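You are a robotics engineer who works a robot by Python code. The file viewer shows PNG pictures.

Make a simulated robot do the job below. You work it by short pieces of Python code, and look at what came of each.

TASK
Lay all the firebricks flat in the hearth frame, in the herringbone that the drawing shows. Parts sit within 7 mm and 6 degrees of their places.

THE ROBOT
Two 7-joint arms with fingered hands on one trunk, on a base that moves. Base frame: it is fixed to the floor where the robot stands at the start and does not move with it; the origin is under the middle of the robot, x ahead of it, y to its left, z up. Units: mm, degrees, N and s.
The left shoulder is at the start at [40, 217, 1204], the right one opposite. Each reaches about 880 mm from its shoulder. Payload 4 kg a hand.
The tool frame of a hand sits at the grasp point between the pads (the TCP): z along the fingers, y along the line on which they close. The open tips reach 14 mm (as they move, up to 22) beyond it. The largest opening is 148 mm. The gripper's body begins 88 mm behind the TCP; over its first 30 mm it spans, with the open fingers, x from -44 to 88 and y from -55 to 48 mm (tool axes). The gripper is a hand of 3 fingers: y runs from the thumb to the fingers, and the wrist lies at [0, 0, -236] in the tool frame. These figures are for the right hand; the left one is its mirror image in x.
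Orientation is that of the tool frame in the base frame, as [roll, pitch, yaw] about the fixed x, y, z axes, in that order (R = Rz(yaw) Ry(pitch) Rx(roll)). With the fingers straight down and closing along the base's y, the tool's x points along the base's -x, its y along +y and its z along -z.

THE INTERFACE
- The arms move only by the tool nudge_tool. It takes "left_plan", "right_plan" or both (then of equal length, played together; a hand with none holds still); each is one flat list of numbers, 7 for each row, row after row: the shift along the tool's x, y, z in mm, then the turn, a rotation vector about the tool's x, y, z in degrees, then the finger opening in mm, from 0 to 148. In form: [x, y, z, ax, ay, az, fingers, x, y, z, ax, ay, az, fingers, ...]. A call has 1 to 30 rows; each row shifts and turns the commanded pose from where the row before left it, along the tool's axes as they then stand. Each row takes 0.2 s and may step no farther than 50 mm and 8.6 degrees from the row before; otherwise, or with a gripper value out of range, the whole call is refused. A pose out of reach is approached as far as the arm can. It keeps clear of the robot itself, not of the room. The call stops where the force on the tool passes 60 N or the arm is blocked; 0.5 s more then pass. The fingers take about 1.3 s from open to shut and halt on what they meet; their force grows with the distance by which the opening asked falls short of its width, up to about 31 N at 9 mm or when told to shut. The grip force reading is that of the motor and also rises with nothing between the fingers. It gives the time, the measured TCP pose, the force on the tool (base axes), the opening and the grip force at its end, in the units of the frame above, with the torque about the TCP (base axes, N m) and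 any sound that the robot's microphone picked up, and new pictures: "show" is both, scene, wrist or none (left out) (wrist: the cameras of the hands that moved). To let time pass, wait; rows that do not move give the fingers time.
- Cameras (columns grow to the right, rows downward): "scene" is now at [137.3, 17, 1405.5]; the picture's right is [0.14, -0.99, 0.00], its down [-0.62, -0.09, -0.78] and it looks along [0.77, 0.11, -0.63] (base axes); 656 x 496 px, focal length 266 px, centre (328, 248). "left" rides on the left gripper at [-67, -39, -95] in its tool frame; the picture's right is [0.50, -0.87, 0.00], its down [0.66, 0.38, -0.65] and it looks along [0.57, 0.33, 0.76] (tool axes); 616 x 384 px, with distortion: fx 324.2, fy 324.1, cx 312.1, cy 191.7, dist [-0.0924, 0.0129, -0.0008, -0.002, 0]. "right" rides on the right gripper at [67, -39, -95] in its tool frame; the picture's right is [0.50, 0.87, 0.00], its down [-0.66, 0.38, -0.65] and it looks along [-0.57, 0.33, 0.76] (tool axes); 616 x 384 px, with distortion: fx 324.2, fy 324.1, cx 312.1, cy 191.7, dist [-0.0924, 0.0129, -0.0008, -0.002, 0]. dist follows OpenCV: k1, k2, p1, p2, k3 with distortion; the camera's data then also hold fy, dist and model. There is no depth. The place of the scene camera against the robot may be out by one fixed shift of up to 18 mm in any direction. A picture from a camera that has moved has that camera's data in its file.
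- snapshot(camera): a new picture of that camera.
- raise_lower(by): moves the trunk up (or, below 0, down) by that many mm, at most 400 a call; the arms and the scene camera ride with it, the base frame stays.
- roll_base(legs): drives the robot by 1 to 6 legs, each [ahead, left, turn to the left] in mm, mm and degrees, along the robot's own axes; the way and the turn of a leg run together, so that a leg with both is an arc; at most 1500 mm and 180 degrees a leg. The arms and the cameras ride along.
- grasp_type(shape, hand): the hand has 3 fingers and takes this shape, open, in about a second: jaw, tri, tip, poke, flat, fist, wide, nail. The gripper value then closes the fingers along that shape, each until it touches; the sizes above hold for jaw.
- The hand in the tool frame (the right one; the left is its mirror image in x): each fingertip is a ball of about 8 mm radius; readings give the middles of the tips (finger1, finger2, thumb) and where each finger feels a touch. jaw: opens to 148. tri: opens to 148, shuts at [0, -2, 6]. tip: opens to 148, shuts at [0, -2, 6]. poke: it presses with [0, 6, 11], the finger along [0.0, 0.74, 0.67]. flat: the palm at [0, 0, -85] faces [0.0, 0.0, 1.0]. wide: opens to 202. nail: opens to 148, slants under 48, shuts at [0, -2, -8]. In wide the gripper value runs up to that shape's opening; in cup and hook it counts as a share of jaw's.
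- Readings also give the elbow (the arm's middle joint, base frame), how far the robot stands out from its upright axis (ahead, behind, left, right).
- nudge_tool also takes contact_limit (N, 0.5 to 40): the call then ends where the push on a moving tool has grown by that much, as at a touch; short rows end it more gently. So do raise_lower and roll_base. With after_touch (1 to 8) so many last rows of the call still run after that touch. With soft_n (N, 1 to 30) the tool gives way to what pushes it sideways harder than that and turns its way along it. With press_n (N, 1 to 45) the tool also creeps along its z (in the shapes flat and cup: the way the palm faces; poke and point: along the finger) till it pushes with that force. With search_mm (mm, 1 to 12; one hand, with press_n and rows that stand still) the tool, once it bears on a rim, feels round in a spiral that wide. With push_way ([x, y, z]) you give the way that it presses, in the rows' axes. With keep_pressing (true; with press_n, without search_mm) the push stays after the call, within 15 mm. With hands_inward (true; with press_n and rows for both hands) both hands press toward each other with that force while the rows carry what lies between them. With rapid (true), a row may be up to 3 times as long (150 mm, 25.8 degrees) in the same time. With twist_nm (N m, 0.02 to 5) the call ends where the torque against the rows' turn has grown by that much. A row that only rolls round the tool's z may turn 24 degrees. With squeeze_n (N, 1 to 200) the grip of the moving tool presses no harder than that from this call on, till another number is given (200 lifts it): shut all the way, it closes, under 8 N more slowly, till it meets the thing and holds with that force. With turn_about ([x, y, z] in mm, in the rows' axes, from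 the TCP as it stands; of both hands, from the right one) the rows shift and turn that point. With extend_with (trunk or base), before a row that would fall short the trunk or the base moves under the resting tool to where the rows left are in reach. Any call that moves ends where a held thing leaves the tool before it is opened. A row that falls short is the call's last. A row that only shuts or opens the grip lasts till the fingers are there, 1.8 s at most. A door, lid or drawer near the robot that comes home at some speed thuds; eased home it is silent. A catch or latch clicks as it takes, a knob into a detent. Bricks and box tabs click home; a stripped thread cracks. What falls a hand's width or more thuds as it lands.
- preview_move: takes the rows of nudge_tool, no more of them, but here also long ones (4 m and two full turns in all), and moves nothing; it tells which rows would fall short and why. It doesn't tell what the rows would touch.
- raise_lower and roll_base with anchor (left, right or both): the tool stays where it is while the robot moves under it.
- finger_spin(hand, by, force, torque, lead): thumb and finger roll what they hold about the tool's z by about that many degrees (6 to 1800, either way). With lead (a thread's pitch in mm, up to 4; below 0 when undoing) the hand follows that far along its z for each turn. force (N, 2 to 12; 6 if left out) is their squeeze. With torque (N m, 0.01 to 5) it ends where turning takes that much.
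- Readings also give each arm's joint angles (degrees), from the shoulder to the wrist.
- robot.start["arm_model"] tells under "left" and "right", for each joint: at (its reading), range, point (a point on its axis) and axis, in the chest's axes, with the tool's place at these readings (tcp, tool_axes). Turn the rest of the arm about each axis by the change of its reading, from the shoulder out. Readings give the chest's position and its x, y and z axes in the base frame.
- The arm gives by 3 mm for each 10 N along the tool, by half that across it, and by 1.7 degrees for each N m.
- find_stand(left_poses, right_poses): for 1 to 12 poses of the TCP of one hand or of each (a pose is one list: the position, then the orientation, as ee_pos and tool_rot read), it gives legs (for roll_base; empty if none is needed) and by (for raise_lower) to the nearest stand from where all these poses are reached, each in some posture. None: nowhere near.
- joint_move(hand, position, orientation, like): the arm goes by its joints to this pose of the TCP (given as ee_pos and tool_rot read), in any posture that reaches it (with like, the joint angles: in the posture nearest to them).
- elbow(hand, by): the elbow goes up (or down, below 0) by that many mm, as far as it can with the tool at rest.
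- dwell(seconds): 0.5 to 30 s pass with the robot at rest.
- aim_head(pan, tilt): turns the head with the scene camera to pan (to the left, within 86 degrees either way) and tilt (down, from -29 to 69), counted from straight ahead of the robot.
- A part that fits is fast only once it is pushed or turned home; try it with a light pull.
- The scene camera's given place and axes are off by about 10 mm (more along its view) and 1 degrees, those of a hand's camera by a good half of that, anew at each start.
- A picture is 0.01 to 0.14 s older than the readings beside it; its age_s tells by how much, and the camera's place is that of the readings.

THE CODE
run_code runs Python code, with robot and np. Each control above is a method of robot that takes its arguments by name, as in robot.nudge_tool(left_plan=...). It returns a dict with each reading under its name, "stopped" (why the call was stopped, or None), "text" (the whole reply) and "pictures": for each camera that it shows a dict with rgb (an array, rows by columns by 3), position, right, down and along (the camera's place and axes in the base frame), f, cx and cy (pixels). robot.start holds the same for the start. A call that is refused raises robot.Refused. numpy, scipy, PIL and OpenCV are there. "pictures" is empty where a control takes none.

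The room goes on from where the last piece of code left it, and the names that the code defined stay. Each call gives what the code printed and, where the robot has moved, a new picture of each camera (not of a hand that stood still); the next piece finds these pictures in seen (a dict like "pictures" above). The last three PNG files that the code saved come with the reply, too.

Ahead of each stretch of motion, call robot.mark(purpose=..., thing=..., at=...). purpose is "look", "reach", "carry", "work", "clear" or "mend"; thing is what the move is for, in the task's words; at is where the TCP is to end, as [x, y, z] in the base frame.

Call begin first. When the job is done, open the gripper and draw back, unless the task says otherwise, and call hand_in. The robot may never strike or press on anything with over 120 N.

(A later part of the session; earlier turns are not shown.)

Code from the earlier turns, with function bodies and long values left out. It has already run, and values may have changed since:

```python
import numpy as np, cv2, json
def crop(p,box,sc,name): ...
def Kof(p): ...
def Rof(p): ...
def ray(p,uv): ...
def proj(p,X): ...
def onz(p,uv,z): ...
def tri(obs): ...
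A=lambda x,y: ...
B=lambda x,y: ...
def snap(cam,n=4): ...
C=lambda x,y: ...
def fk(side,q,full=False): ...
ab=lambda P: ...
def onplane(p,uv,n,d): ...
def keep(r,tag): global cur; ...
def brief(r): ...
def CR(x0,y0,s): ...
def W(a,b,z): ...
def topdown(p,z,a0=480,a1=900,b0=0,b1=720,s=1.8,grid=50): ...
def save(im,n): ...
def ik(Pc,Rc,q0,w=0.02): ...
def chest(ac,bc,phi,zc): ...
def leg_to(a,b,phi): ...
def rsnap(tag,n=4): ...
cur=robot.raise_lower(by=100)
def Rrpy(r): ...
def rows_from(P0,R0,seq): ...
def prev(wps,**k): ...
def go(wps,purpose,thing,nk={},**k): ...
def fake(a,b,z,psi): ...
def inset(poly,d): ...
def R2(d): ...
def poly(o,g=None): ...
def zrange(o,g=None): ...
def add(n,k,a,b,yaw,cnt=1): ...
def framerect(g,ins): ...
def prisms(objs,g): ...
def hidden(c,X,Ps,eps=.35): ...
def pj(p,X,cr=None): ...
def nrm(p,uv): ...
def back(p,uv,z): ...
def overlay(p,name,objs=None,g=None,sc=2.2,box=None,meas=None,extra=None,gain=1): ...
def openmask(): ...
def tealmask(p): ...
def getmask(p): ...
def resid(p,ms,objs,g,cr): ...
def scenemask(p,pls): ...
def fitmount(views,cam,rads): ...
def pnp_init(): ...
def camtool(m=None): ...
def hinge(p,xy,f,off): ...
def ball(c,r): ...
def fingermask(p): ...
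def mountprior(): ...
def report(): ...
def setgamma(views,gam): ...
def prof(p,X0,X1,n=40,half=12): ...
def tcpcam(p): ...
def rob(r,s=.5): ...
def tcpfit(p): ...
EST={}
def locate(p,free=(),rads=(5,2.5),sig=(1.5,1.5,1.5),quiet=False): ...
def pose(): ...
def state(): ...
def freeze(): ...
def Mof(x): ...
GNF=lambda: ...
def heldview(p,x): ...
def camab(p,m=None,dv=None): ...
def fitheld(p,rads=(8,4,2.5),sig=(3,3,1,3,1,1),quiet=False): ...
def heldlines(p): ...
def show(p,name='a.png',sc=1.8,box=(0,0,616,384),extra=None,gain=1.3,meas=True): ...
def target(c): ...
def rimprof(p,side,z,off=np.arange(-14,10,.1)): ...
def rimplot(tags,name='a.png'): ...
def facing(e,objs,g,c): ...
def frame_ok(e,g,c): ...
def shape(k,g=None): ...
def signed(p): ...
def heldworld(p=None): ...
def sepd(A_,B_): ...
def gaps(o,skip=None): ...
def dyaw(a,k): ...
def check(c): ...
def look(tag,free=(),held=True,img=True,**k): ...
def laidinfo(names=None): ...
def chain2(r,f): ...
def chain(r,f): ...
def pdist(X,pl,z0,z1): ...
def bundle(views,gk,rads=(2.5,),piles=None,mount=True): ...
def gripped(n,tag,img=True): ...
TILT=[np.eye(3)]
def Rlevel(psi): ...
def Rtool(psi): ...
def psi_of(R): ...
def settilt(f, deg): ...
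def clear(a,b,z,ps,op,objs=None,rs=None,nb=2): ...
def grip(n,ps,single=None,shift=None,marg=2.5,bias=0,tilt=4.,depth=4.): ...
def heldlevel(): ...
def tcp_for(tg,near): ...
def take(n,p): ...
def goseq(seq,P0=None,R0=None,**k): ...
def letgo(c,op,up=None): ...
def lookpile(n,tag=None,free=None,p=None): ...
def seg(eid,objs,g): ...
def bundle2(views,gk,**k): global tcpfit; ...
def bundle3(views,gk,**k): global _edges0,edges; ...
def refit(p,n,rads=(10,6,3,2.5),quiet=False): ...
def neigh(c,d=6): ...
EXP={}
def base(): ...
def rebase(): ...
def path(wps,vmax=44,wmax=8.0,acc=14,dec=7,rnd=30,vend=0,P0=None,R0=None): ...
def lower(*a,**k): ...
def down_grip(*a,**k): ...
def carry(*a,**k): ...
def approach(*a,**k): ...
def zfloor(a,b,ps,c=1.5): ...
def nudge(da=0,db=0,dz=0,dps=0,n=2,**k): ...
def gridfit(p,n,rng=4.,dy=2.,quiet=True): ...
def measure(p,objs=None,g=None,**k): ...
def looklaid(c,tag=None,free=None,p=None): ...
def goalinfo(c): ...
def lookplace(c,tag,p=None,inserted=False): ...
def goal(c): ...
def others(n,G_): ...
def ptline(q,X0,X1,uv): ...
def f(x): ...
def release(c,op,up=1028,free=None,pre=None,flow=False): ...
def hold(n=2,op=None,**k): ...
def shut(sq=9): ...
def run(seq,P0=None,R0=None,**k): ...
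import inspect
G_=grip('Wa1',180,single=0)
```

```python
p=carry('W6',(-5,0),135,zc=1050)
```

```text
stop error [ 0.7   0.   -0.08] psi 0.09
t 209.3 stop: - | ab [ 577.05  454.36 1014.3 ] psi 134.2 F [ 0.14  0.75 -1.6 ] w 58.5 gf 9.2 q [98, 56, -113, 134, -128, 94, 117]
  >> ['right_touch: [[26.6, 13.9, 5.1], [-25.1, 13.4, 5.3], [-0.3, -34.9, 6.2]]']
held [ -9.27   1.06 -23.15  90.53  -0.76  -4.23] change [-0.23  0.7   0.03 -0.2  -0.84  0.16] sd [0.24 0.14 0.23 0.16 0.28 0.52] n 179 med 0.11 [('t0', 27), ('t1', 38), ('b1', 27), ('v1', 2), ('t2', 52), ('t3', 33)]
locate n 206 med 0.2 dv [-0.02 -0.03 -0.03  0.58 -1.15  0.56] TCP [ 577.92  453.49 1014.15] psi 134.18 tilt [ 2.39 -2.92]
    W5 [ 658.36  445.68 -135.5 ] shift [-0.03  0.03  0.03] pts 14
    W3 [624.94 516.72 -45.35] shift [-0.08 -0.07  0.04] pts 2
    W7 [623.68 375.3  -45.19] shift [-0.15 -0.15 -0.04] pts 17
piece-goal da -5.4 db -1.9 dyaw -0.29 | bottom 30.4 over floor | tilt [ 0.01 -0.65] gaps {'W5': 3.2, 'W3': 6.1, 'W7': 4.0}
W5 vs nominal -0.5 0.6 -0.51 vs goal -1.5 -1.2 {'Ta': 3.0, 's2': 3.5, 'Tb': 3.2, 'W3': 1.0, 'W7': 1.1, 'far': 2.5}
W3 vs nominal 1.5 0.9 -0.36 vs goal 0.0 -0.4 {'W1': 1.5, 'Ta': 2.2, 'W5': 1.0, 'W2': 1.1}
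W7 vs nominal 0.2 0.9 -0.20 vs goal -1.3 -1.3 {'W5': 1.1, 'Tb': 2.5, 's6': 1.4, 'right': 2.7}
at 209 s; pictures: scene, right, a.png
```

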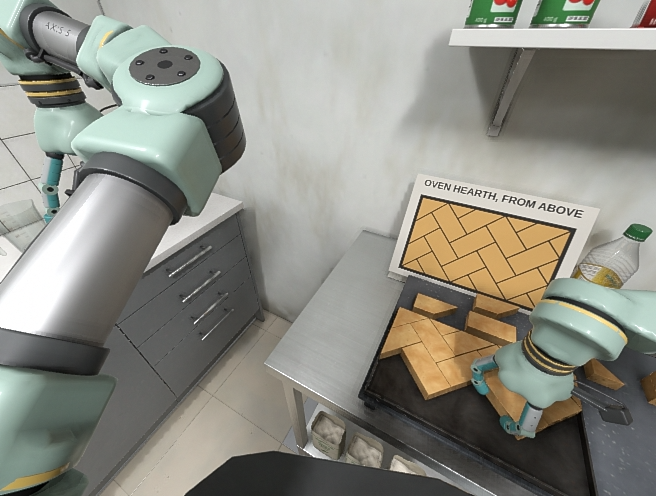

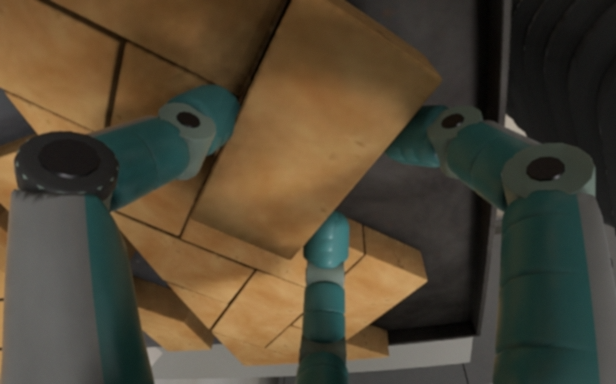

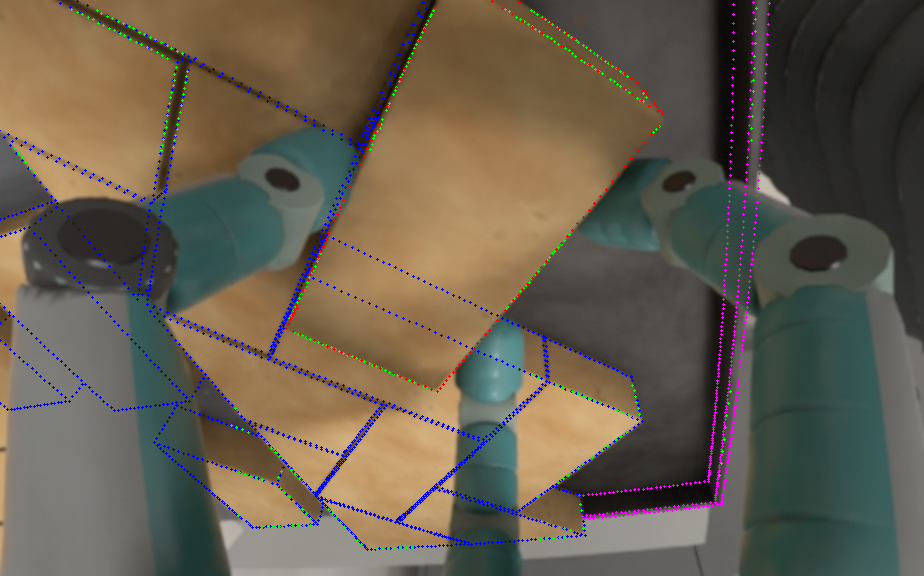

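```python
lower('W6',np.array([-4,0.]))
```

```text
stop error [ 0.1  -1.23 -0.14] psi -0.10
end [583.14 455.35] 999.2999999999965 in 1006.2440367632348 drop 15.6
t 210.7 stop: - | ab [584.18 456.42 998.4 ] psi 134.2 F [-0.68  0.77 -2.7 ] w 58.5 gf 9.2 q [96, 56, -113, 133, -131, 93, 118]
  >> ['right_touch: [[26.1, 13.8, 4.5], [-26.6, 14.3, 5.1], [-0.7, -34.2, 6.2]]']
held [ -9.27   1.06 -23.18  90.59  -0.84  -4.2 ] change [-0.   -0.   -0.04  0.06 -0.07  0.04] sd [0.17 0.16 0.21 0.18 0.23 0.33] n 149 med 0.1 [('t0', 27), ('t1', 37), ('t2', 52), ('t3', 33)]
locate n 187 med 0.26 dv [ 0.06  0.03  0.01 -0.33 -0.68  0.43] TCP [583.48 455.76 999.37] psi 134.24 tilt [ 2.94 -2.96]
    W5 [ 658.37  445.67 -135.46] shift [ 0.01 -0.01  0.04] pts 14
    W3 [624.84 516.63 -45.31] shift [-0.1  -0.1   0.04] pts 5
    W7 [623.75 375.37 -45.18] shift [0.07 0.07 0.01] pts 16
piece-goal da 0.4 db 0.3 dyaw -0.15 | bottom 15.6 over floor | tilt [-0.61 -0.63] gaps {'W5': 0.8, 'W3': 0.3, 'W7': 1.5}
W5 vs nominal -0.4 0.6 -0.47 vs goal -1.5 -1.2 {'Ta': 3.0, 's2': 3.5, 'Tb': 3.2, 'W3': 1.0, 'W7': 1.0, 'far': 2.5}
W3 vs nominal 1.4 0.8 -0.32 vs goal -0.1 -0.5 {'W1': 1.7, 'Ta': 2.3, 'W5': 1.0, 'W2': 1.1}
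W7 vs nominal 0.3 1.0 -0.19 vs goal -1.2 -1.2 {'W5': 1.0, 'Tb': 2.4, 's6': 1.5, 'right': 2.8}
at 211 s; pictures: scene, right, a.png
```

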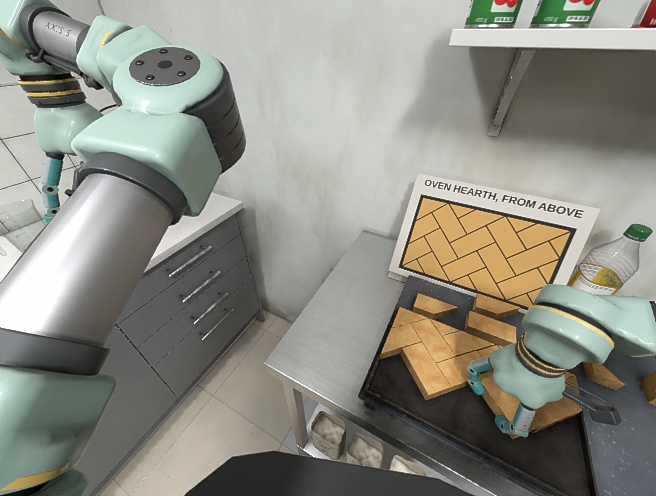

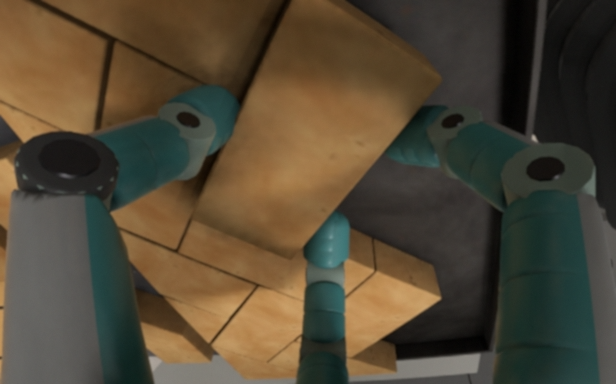

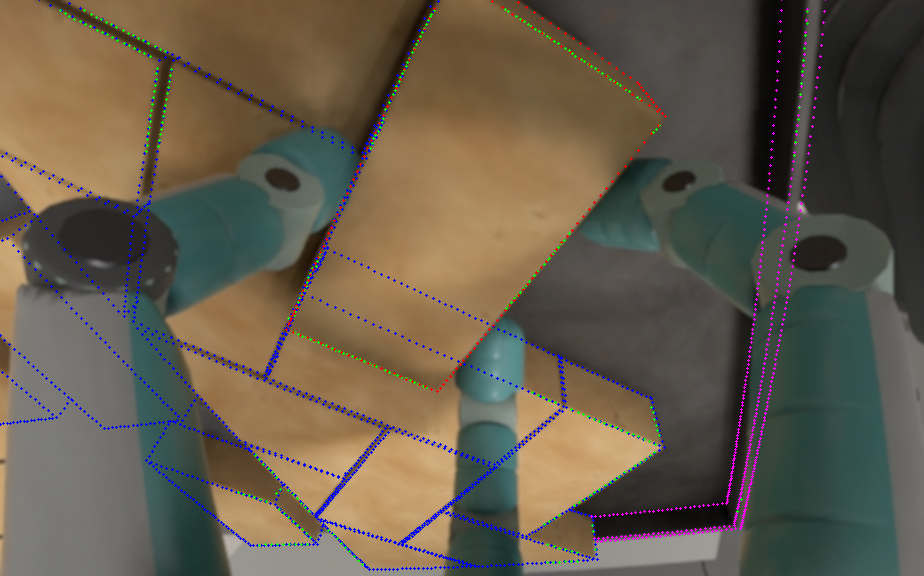

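```python
for op in (70,74,78): print(op,clear(583.5,455.8,999.4,134.2,op))
```

```text
70 [[(36.4, 'rim3'), (50.1, 'W7')], [(4.1, 'W3'), (33.4, 'W2')], [(2.1, 'W5'), (2.8, 'W7')]]
74 [[(35.3, 'rim3'), (51.1, 'W7')], [(2.6, 'W3'), (32.8, 'W2')], [(2.3, 'W5'), (2.9, 'W7')]]
78 [[(34.1, 'rim3'), (52.1, 'W7')], [(1.1, 'W3'), (32.1, 'W2')], [(2.4, 'W5'), (3.0, 'W7')]]
at 211 s; pictures: none, as the robot has not moved
```

```python
release('W6',75,free=['W5','W3','W7'])
```

```text
t 212.0 stop: - | ab [584.25 456.54 998.  ] psi 134.2 F [-0.25 -0.26 -0.7 ] w 74.1 gf 0.0 q [96, 56, -113, 133, -131, 93, 118]
  >> ['right_mean force: [-0.34, 0.03, -0.66]']
t 213.3 stop: - | ab [ 582.04  457.29 1027.6 ] psi 134.2 F [-0.22  0.06  0.3 ] w 75.0 gf 0.0 q [100, 56, -111, 134, -127, 96, 116]
grid W6 [ 0.58 -0.37 -0.04  0.  ] 122
grid W5 [0.59 0.64 0.31 0.  ] 93
grid W3 [0.48 0.31 0.64 1.  ] 116
grid W7 [0.63 0.31 0.31 0.5 ] 44
locate n 316 med 0.15 dv [-0.02 -0.04  0.02  0.05 -0.84  0.71] TCP [ 582.06  455.93 1027.73] psi 134.26 tilt [ 2.99 -3.11]
    W5 [ 659.1   446.13 -135.41] shift [ 0.02  0.18 -0.01] pts 26
    W3 [625.22 517.33 -44.42] shift [-0.04 -0.04 -0.06] pts 18
    W7 [624.16 375.73 -44.75] shift [-0.02 -0.02 -0.09] pts 19
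    W6 [ 590.81  446.92 -135.23] shift [ 0.51 -0.   -0.05] pts 58
W5 vs nominal 0.3 1.1 -0.42 vs goal -0.8 -0.7 {'Ta': 2.1, 's2': 3.4, 'Tb': 2.9, 'W3': 1.1, 'W7': 1.3, 'W6': 0.5, 'far': 1.8}
W3 vs nominal 1.8 1.5 0.57 vs goal 0.3 0.2 {'W1': 0.9, 'Ta': 0.8, 'W5': 1.1, 'W2': 1.1, 'W6': 1.0}
W7 vs nominal 0.7 1.4 0.24 vs goal -0.8 -0.8 {'W5': 1.3, 'Tb': 1.5, 's6': 1.6, 'W6': 0.8, 'right': 3.2}
W6 vs nominal 2.7 1.9 -0.24 vs goal 0.8 0.1 {'W5': 0.5, 'W3': 1.0, 'W7': 0.8}
at 213 s; pictures: scene, right, a.png
```

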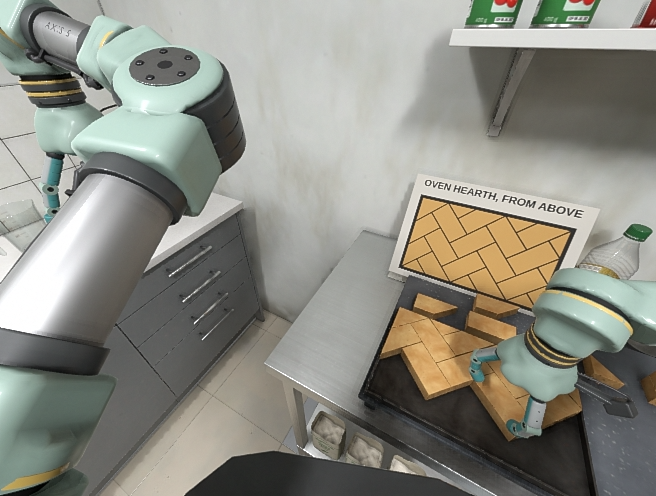

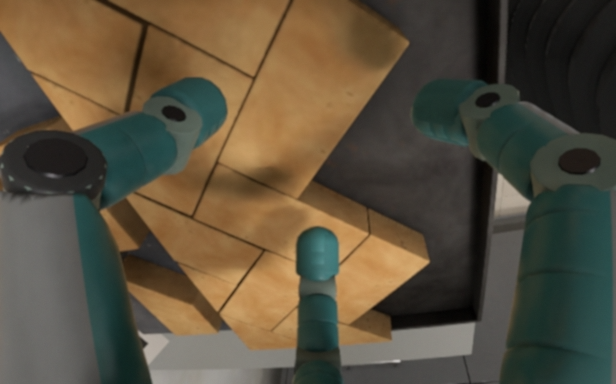

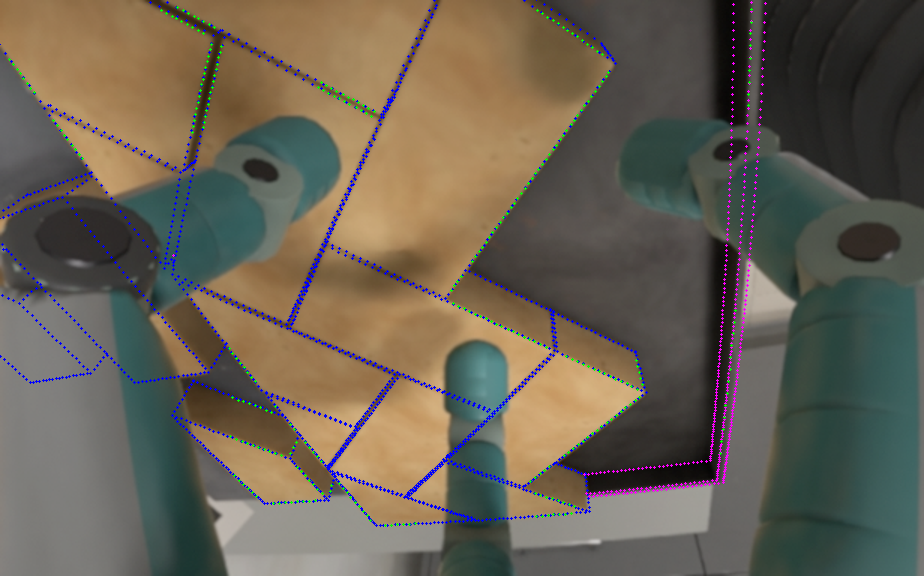

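```python
for ps,sg in ((180,0),(360,180)):
  for sh in (None,-8,-4,0,4):
    for marg in (2.5,1.5):
        G_=grip('Wd0',ps,single=sg,shift=sh,marg=marg); print(ps,sh,marg,np.round(G_,1),others('Wd0',G_))
goalinfo('W4')
```

```text
180 None 2.5 [748.8 472.7 981.1 180.1  76. ] [(-0.8, 's2'), (-0.5, 'Ta'), (1.2, 'Rd')]
180 None 1.5 [749.2 472.7 981.1 180.1  73.3] [(-0.2, 's2'), (0.2, 'Ta'), (2.0, 'Rd')]
180 -8 2.5 [748.8 480.7 981.1 180.1  76. ] [(-0.8, 's2'), (-0.6, 'Ta'), (1.2, 'Rd')]
180 -8 1.5 [749.2 480.7 981.1 180.1  73.3] [(-0.2, 's2'), (0.0, 'Ta'), (2.0, 'Rd')]
180 -4 2.5 [748.8 476.7 981.1 180.1  76. ] [(-0.8, 's2'), (-0.5, 'Ta'), (1.2, 'Rd')]
180 -4 1.5 [749.2 476.7 981.1 180.1  73.3] [(-0.2, 's2'), (0.1, 'Ta'), (2.0, 'Rd')]
180 0 2.5 [748.8 472.7 981.1 180.1  76. ] [(-0.8, 's2'), (-0.5, 'Ta'), (1.2, 'Rd')]
180 0 1.5 [749.2 472.7 981.1 180.1  73.3] [(-0.2, 's2'), (0.2, 'Ta'), (2.0, 'Rd')]
180 4 2.5 [748.8 468.7 981.1 180.1  76. ] [(-0.8, 's2'), (-0.4, 'Ta'), (1.2, 'Rd')]
180 4 1.5 [749.2 468.7 981.1 180.1  73.3] [(-0.2, 's2'), (0.2, 'Ta'), (2.0, 'Rd')]
360 None 2.5 [772.7 472.7 981.1 360.1  76. ] [(1.1, 'Rd'), (20.4, 'Rd'), (2.6, 'rim1')]
360 None 1.5 [772.3 472.7 981.1 360.1  73.3] [(1.2, 'Rd'), (20.3, 'Rd'), (3.5, 'rim1')]
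360 -8 2.5 [772.7 480.7 981.1 360.1  76. ] [(6.6, 'Rd'), (14.8, 'Rd'), (2.6, 'rim1')]
360 -8 1.5 [772.3 480.7 981.1 360.1  73.3] [(6.5, 'Rd'), (14.6, 'Rd'), (3.5, 'rim1')]
360 -4 2.5 [772.7 476.7 981.1 360.1  76. ] [(3.8, 'Rd'), (17.6, 'Rd'), (2.6, 'rim1')]
360 -4 1.5 [772.3 476.7 981.1 360.1  73.3] [(3.8, 'Rd'), (17.5, 'Rd'), (3.5, 'rim1')]
360 0 2.5 [772.7 472.7 981.1 360.1  76. ] [(1.1, 'Rd'), (20.4, 'Rd'), (2.6, 'rim1')]
360 0 1.5 [772.3 472.7 981.1 360.1  73.3] [(1.2, 'Rd'), (20.3, 'Rd'), (3.5, 'rim1')]
360 4 2.5 [772.7 468.7 981.1 360.1  76. ] [(-1.1, 'Rd'), (23.2, 'Rd'), (2.6, 'rim1')]
360 4 1.5 [772.3 468.7 981.1 360.1  73.3] [(-0.6, 'Rd'), (23.1, 'Rd'), (3.5, 'rim1')]
W4 goal vs nominal 2.3 1.4 0.00 {'W3': 1.3, 'W2': 1.0, 'W6': 1.9, 'near': 4.5}
at 213 s; pictures: none, as the robot has not moved
```

```python
G_=grip('Rd',360); print(np.round(G_,1),others('Rd',G_))
G_=grip('Wd0',360,single=180,shift=-5,marg=2.0); print(np.round(G_,1),others('Wd0',G_))
print(TILT)
print(prev.__doc__, approach.__doc__)
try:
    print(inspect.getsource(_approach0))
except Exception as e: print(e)
```

```text
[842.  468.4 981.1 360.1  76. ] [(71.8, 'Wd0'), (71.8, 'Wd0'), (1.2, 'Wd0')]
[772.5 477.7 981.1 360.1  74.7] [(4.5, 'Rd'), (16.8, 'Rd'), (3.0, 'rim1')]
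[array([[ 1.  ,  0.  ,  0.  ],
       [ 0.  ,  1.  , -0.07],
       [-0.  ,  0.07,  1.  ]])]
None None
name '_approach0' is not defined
at 213 s; pictures: none, as the robot has not moved
```

```python
approach('Wd0',G_,zc=1045,free=['Rd'])
```

```text
stop error [-1.41  0.17 -0.27] psi 0.01
t 217.8 stop: - | ab [ 769.22  475.69 1038.9 ] psi 4.7 F [-0.2  -0.04 -0.6 ] w 75.0 gf 0.1 q [66, 40, -52, 82, -164, 143, 173]
  >> ['right hand out of reach, approached as far as the arm can: row 20 (row 20: joint 5, 7 at its end (1 is at the shoulder); short by 7.0 mm and 2.0 degrees)']
refit Wd0 [760.8  472.74 -89.92] shift [0.06 0.02 0.02] n 150 med 0.09 [('t0', 36), ('b0', 35), ('t1', 18), ('t2', 42), ('t3', 16), ('b3', 3)]
refit Rd [830.08 461.51 -89.99] shift [-0.01 -0.34 -0.05] n 79 med 0.12 [('t0', 13), ('b0', 15), ('t1', 18), ('v1', 3), ('t2', 30)]
locate n 380 med 0.17 dv [ 0.02 -0.02  0.01  0.54  0.26  0.25] TCP [ 769.49  476.63 1039.23] psi 4.75 tilt [-5.08  0.32]
at 218 s; pictures: scene, right, a.png
```

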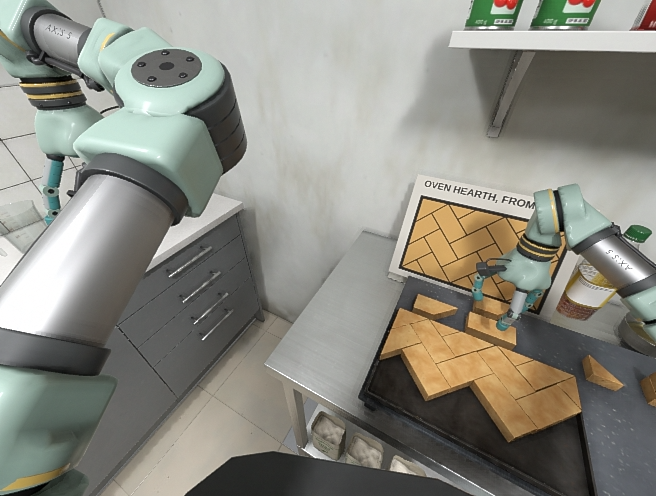

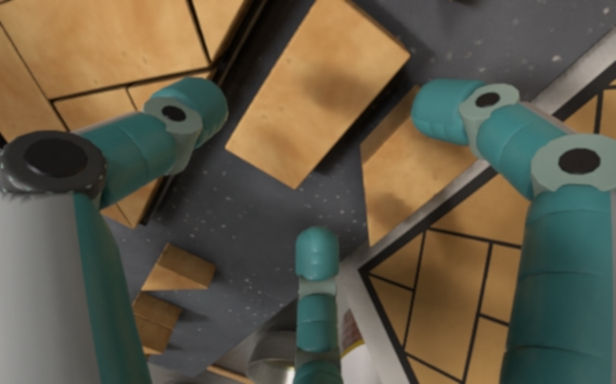

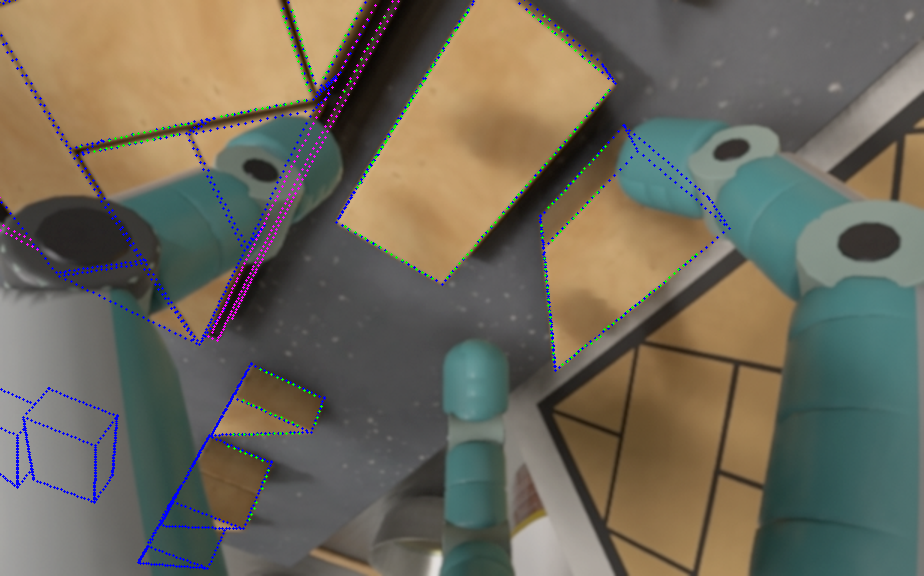

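```python
G_=grip('Wd0',360,single=180,shift=-5,marg=2.0); print(np.round(G_,1),others('Wd0',G_))
import dis
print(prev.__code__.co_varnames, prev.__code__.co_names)
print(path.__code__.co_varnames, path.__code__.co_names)
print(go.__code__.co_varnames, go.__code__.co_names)
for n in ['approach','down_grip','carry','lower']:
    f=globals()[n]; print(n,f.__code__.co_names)
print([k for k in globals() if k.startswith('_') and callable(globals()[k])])
print(robot.start['arm_model']['right'] if 'right' in robot.start['arm_model'] else None)
```

```text
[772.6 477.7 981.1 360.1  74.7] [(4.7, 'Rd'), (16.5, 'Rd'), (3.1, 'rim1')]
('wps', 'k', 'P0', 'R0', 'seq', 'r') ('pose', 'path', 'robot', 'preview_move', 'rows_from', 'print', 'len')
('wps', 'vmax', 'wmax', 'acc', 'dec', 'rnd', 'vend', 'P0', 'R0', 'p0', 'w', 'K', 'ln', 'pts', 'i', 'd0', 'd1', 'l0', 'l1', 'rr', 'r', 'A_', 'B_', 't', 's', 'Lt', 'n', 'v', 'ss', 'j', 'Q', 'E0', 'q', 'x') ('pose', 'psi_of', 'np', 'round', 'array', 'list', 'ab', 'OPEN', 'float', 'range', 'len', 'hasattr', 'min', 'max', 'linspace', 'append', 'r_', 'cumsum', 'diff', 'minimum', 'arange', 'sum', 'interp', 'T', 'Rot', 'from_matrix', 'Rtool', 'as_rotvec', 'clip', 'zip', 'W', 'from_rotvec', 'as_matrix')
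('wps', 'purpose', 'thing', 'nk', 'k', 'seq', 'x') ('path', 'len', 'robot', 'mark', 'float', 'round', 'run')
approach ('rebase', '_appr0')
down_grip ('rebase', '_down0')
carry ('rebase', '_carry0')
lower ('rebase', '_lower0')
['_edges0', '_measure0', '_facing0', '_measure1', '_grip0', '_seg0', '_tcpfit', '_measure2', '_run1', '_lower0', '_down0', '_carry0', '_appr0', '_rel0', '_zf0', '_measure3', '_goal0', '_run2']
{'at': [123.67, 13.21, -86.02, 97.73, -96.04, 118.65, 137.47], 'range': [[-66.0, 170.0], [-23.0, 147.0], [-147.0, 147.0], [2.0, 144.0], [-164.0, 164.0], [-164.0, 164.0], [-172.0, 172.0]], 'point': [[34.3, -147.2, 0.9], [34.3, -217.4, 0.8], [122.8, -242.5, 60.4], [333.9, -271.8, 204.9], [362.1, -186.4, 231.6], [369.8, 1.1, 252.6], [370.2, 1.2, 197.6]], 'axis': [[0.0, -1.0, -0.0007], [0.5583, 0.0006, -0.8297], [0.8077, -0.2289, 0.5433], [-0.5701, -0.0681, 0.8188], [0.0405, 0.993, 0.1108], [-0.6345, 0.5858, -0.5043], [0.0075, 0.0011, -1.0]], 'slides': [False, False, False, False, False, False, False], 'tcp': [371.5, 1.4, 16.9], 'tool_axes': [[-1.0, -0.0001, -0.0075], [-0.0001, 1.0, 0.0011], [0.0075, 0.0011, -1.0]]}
at 218 s; pictures: none, as the robot has not moved
```

```python
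print(pose()[0], np.round(ab(pose()[0]),1) if True else '')
a,b,z,ps,op=G_
prev([(a,b,1020,ps,op),(a,b,z,ps,op)])
```

```text
[ 853.36  301.76 1039.23] [[ 769.5  476.6 1039.2]]
5 rows: right hand would fall short: row 1, 2, 4 (row 1: joint 5, 7 at its end (1 is at the shoulder); short by 5.0 mm and 1.0 degrees; another posture of the arm reaches the last pose; with extend_with the robot looks for a place from which the rows are in reach)
right fingertips at the last pose, as now bent (base frame): [[888.0, 334.0, 974.0], [871.0, 258.0, 974.0], [812.0, 310.0, 978.0]]
at 218 s; pictures: scene
```

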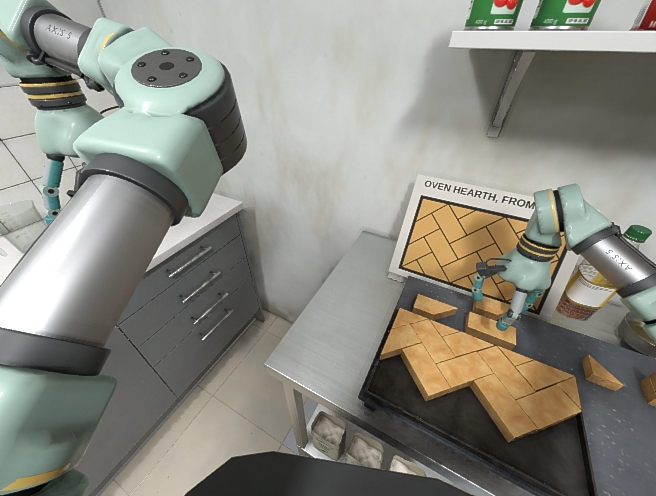

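```python
print([k for k in cur.keys()])
for k in cur:
    if 'chest' in k or 'elbow' in k or 'joint' in k: print(k,cur[k])
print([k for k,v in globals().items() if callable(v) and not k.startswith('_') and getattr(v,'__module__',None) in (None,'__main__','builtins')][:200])
```

```text
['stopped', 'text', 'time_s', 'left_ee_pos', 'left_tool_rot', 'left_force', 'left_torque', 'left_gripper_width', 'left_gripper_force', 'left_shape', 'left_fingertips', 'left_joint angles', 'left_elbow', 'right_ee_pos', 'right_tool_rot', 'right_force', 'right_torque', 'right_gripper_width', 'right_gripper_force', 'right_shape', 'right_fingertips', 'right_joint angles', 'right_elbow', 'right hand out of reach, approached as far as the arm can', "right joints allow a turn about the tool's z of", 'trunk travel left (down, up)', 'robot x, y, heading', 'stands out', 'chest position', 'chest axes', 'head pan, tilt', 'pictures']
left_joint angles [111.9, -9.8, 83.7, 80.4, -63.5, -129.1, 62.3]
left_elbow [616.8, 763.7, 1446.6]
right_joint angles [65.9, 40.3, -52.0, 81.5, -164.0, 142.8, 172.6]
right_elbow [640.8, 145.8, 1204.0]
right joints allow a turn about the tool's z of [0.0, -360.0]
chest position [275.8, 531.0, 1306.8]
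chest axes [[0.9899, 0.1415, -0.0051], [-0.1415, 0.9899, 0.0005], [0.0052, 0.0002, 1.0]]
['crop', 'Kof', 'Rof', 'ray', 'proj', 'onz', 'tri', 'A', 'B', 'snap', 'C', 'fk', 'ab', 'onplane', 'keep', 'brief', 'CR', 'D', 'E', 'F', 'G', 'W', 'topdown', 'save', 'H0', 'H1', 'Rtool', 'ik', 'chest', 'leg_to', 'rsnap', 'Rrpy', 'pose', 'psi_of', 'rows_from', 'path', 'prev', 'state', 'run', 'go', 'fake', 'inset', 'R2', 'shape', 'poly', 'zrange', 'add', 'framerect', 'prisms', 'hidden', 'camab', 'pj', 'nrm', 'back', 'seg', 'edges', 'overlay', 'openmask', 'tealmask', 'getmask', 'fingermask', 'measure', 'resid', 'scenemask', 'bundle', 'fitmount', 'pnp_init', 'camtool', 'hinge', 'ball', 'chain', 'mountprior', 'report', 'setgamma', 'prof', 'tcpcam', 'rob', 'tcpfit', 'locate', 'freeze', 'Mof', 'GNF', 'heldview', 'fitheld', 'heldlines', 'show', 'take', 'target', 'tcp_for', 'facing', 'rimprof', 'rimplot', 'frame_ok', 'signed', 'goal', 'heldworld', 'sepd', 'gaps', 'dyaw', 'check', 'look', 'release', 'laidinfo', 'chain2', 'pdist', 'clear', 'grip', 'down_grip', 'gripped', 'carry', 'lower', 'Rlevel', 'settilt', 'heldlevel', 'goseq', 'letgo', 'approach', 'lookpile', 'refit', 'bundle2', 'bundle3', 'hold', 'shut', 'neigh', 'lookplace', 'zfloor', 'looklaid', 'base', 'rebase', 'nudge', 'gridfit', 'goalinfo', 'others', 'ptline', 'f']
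at 218 s; pictures: none, as the robot has not moved
```

```python
from scipy.spatial.transform import Rotation as Rot
from scipy.optimize import least_squares
AM=robot.start['arm_model']['right']
def FK(q,cp=None,cA=None):
    if cp is None: cp=np.array(cur['chest position']);cA=np.array(cur['chest axes']).T
    T=np.eye(4)
    for i in range(7):
        R=Rot.from_rotvec(np.radians(q[i]-AM['at'][i])*np.array(AM['axis'][i])/np.linalg.norm(AM['axis'][i])).as_matrix()
        p=np.array(AM['point'][i]);M=np.eye(4);M[:3,:3]=R;M[:3,3]=p-R@p;T=T@M
    P=T[:3,:3]@np.array(AM['tcp'])+T[:3,3];R=T[:3,:3]@np.array(AM['tool_axes']).T
    return cp+cA@P,cA@R
q0=np.array(cur['right_joint angles']);P,R=FK(q0);P1,R1=pose()
print(P-P1,np.degrees(Rot.from_matrix(R.T@R1).as_rotvec()))
dP=P1-P
LO=np.array(AM['range'])[:,0];HI=np.array(AM['range'])[:,1]
def IKm(Pt,Rt,q0,fix=None,cp=None,cA=None):
    def f(q):
        P,R=FK(q,cp,cA);r=np.r_[P+dP-Pt,np.degrees(Rot.from_matrix(R.T@Rt).as_rotvec())*5,(q-q0)*0.002]
        if fix: r=np.r_[r,(q[fix[0]]-fix[1])*3]
        return r
    s=least_squares(f,q0);return s.x,np.linalg.norm(s.fun[:6])
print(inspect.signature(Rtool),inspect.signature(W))
for z in (1020,981):
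  Pt=W(772.6,477.7,z);Rt=Rtool(0.1)
  for q3 in (-30,-40,-50,-60,-70,-80):
    q,e=IKm(Pt,Rt,q0,fix=(2,q3));print(z,np.round(q,1),round(e,2))
```

```text
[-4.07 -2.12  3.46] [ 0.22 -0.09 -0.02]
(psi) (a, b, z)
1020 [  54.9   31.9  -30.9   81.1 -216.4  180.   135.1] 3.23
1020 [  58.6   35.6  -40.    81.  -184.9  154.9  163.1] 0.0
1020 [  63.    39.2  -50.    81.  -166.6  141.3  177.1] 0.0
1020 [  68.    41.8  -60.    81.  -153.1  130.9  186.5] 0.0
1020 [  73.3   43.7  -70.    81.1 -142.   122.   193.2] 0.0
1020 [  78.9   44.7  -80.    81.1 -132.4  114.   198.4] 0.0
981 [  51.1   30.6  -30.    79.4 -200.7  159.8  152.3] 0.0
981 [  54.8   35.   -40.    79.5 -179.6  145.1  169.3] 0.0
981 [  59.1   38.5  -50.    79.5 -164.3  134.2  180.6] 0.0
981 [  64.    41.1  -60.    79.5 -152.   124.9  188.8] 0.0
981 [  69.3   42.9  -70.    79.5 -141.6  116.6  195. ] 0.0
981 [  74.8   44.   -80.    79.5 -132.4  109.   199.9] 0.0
at 218 s; pictures: none, as the robot has not moved
```

```python
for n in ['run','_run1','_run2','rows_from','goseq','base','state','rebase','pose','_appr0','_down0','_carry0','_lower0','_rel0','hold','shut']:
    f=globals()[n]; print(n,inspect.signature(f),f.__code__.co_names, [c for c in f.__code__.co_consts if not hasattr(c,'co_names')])
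dis.dis(rows_from); dis.dis(rebase); dis.dis(base)
```

```text
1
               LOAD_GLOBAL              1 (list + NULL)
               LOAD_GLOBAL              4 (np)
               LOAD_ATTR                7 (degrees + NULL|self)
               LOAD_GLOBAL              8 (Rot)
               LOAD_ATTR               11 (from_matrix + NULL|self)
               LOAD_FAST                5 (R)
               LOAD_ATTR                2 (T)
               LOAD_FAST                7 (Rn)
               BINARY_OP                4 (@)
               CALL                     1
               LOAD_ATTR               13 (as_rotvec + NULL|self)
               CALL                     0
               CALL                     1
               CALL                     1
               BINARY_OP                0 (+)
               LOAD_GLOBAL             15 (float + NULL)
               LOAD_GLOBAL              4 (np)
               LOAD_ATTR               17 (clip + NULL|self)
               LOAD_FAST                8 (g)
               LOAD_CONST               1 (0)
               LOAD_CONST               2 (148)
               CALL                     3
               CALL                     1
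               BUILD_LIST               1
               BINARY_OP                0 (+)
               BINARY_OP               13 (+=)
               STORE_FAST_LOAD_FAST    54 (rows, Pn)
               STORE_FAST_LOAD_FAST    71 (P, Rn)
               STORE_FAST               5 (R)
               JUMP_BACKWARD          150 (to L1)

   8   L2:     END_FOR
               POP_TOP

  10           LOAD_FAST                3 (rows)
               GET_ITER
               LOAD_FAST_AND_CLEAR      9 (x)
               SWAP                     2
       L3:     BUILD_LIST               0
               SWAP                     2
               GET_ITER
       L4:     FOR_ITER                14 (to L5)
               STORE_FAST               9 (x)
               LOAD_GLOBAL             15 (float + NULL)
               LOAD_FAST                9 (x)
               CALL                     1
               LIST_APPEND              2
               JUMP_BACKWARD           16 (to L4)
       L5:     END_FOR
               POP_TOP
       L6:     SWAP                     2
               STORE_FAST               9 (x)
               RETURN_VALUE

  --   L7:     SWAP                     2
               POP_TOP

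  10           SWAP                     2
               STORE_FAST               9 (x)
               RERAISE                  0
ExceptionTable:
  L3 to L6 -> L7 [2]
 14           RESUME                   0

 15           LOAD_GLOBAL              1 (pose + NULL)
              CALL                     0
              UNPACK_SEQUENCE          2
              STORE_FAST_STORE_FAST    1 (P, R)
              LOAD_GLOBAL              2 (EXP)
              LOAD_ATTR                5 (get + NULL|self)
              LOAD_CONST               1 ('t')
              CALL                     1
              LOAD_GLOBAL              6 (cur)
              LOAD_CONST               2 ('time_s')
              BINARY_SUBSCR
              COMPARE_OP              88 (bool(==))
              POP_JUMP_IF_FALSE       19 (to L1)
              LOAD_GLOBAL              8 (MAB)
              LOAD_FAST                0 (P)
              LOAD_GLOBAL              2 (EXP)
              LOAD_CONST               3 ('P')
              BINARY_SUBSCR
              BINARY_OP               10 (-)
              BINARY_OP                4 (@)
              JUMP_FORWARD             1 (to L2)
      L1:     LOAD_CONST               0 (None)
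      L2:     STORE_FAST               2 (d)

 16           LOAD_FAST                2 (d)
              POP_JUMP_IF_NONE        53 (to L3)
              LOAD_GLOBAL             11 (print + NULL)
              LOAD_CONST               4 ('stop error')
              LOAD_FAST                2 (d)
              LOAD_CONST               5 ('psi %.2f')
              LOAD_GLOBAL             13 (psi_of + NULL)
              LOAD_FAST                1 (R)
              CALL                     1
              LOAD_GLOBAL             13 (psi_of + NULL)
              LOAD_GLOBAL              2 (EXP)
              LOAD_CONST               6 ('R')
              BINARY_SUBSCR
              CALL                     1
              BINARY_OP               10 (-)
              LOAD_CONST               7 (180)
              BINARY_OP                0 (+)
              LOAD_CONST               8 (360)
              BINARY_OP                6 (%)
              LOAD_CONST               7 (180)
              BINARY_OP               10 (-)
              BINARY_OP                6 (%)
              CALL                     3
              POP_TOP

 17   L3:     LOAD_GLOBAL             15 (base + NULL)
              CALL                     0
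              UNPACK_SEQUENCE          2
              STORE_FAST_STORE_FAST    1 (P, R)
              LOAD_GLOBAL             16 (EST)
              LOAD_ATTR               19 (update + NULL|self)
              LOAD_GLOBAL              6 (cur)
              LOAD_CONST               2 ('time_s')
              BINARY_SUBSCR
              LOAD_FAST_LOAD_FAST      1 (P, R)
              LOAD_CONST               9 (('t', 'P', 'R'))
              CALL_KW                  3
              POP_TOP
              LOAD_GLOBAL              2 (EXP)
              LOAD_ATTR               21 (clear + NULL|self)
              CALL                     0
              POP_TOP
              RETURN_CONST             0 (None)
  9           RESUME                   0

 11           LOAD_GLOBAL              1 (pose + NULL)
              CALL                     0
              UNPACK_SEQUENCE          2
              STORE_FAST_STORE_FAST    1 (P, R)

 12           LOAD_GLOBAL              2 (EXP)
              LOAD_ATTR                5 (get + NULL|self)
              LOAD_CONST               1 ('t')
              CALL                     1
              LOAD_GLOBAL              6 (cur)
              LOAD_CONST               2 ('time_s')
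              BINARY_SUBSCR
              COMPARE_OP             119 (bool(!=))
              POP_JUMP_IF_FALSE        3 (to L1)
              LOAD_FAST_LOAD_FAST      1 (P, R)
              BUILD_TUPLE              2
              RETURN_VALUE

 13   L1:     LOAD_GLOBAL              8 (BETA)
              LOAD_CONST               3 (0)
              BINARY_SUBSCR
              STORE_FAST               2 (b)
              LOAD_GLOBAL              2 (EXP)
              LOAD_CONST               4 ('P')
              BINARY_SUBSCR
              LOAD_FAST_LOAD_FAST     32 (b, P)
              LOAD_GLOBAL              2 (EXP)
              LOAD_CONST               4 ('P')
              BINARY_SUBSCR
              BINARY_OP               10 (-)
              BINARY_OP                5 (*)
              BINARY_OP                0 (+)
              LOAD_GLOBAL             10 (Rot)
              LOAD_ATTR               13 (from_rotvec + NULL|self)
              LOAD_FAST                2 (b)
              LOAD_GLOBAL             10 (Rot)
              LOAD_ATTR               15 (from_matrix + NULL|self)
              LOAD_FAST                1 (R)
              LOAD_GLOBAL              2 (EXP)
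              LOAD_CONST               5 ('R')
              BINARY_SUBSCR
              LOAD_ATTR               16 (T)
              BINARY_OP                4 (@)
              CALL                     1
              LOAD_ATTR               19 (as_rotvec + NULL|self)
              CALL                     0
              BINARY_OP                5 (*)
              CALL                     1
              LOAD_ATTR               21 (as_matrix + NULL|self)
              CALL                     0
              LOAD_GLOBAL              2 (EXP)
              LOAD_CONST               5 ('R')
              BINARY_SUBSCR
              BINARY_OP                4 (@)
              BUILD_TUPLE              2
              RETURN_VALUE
at 218 s; pictures: none, as the robot has not moved
```

```python
G_=grip('Wd0',360,single=180,shift=-5,marg=2.0)
P=np.array(cur['right_ee_pos'],float);R=Rrpy(cur['right_tool_rot']) if True else None
EST.clear();EXP.clear()
P0,R0=pose();print(ab(P0),psi_of(R0))
seq=[];R=R0.copy()
for d in [12,20]+[23.8]*12+[18]:
    R=R@Rot.from_rotvec([0,0,-np.radians(d)]).as_matrix();seq.append((P0.copy(),R.copy(),G_[4]))
Pt=W(G_[0],G_[1],1010);Rt=Rtool(G_[3])
rv=Rot.from_matrix(R.T@Rt).as_rotvec();print(np.degrees(rv))
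for f_,g_ in ((0.4,0.2),(0.72,0.55),(0.92,0.85),(1,1)):
    seq.append((P0+(Pt-P0)*g_,R@Rot.from_rotvec(rv*f_).as_matrix(),G_[4]))
rows=rows_from(P0,R0,seq);print(np.round(np.array(rows).reshape(-1,7),1)[-6:])
r=robot.preview_move(right_plan=rows);print(r['text'])
```

```text
[[ 769.22  475.69 1038.9 ]] 4.730563039471931
[ -1.08  -0.11 -19.73]
[[  0.    0.    0.   -0.    0.  -23.8  74.7]
 [  0.    0.    0.    0.    0.  -18.   74.7]
 [  0.8   1.    5.7  -0.4  -0.   -7.9  74.7]
 [  1.1   1.8  10.   -0.3  -0.   -6.3  74.7]
 [  0.8   1.6   8.6  -0.2  -0.   -3.9  74.7]
 [  0.3   0.8   4.3  -0.1  -0.   -1.6  74.7]]
every row is in reach
right fingertips at the last pose, as now bent (base frame): [[888.0, 335.0, 1003.0], [872.0, 259.0, 1003.0], [813.0, 311.0, 1007.0]]
at 218 s; pictures: scene
```

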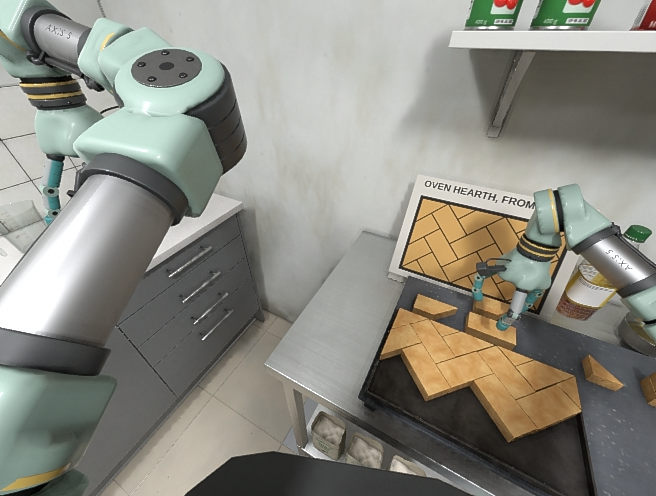

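```python
robot.mark(purpose='mend',thing='firebrick',at=[float(x) for x in np.round(Pt)])
run(seq,P0,R0)
p=lookpile('Wd0',free=['Rd']) if 'free' in inspect.signature(lookpile).parameters else None
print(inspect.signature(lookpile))
```

```text
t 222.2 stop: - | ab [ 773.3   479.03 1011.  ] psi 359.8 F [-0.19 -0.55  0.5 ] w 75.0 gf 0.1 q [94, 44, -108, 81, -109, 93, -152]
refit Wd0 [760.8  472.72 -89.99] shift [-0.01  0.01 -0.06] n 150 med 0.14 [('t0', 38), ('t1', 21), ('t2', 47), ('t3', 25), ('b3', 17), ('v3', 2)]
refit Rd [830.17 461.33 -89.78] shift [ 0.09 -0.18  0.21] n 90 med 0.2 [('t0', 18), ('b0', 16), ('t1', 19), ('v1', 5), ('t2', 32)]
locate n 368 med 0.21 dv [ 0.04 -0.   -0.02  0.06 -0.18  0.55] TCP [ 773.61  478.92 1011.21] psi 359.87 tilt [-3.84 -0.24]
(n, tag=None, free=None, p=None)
at 222 s; pictures: scene, right, a.png
```

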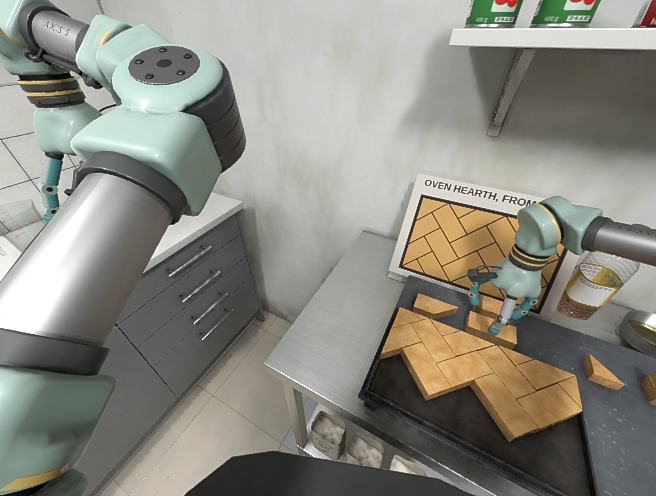

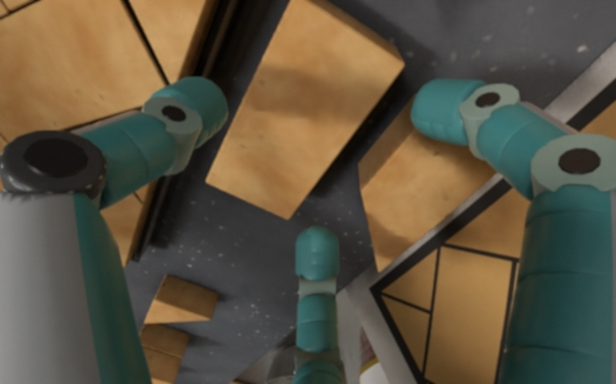

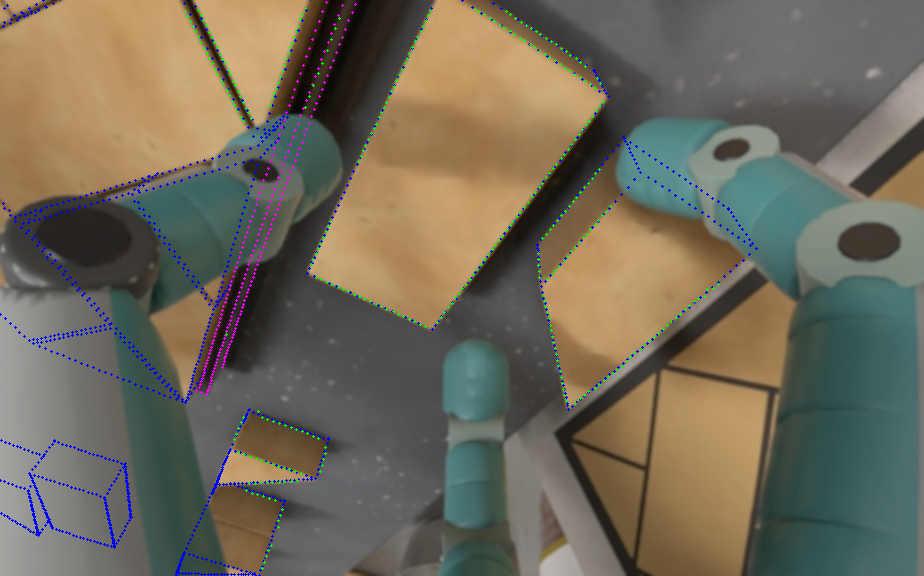

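```python
G_=grip('Wd0',360,single=180,shift=-5,marg=2.0); print(np.round(G_,1),others('Wd0',G_))
ok=down_grip('Wd0',G_,sq=9)
if not cur['stopped']: gripped('Wd0','Wd0g')
```

```text
[772.6 477.7 981.1 360.   74.7] [(4.7, 'Rd'), (16.5, 'Rd'), (3.1, 'rim1')]
stop error [1.05 1.19 1.21] psi -0.20
t 224.3 stop: - | ab [773.94 476.1  979.5 ] psi 359.8 F [ 0.03  0.31 -1.3 ] w 75.0 gf 0.1 q [91, 43, -108, 80, -110, 89, -151]
t 225.6 stop: - | ab [774.16 476.05 979.3 ] psi 359.8 F [-0.06 -0.22  0.1 ] w 59.8 gf 9.1 q [91, 43, -108, 80, -110, 89, -151]
  >> ['right_mean force: [-0.18, 0.03, 0.1]', 'right_touch: [[28.0, 12.4, 4.9], [-27.6, 12.3, 5.2], [0.1, -34.8, 6.0]]']
tips [[28.0, 18.9, 4.3], [-27.8, 18.9, 4.6], [0.3, -41.6, 6.0]]
held [ -9.94  -3.89 -23.92 -90.02   0.08  -3.88] change [ 0.16  1.11  0.18 -0.02  0.08  0.12] sd [0.2  0.12 0.19 0.11 0.18 0.43] n 199 med 0.1 [('t0', 55), ('t1', 32), ('t2', 25), ('t3', 49), ('b3', 34), ('v3', 4)]
locate n 189 med 0.26 dv [-0.02 -0.04 -0.06  0.03 -0.12 -0.08] TCP [773.85 476.75 979.67] psi 359.76 tilt [-3.85 -0.31]
at 226 s; pictures: scene, right, a.png
```

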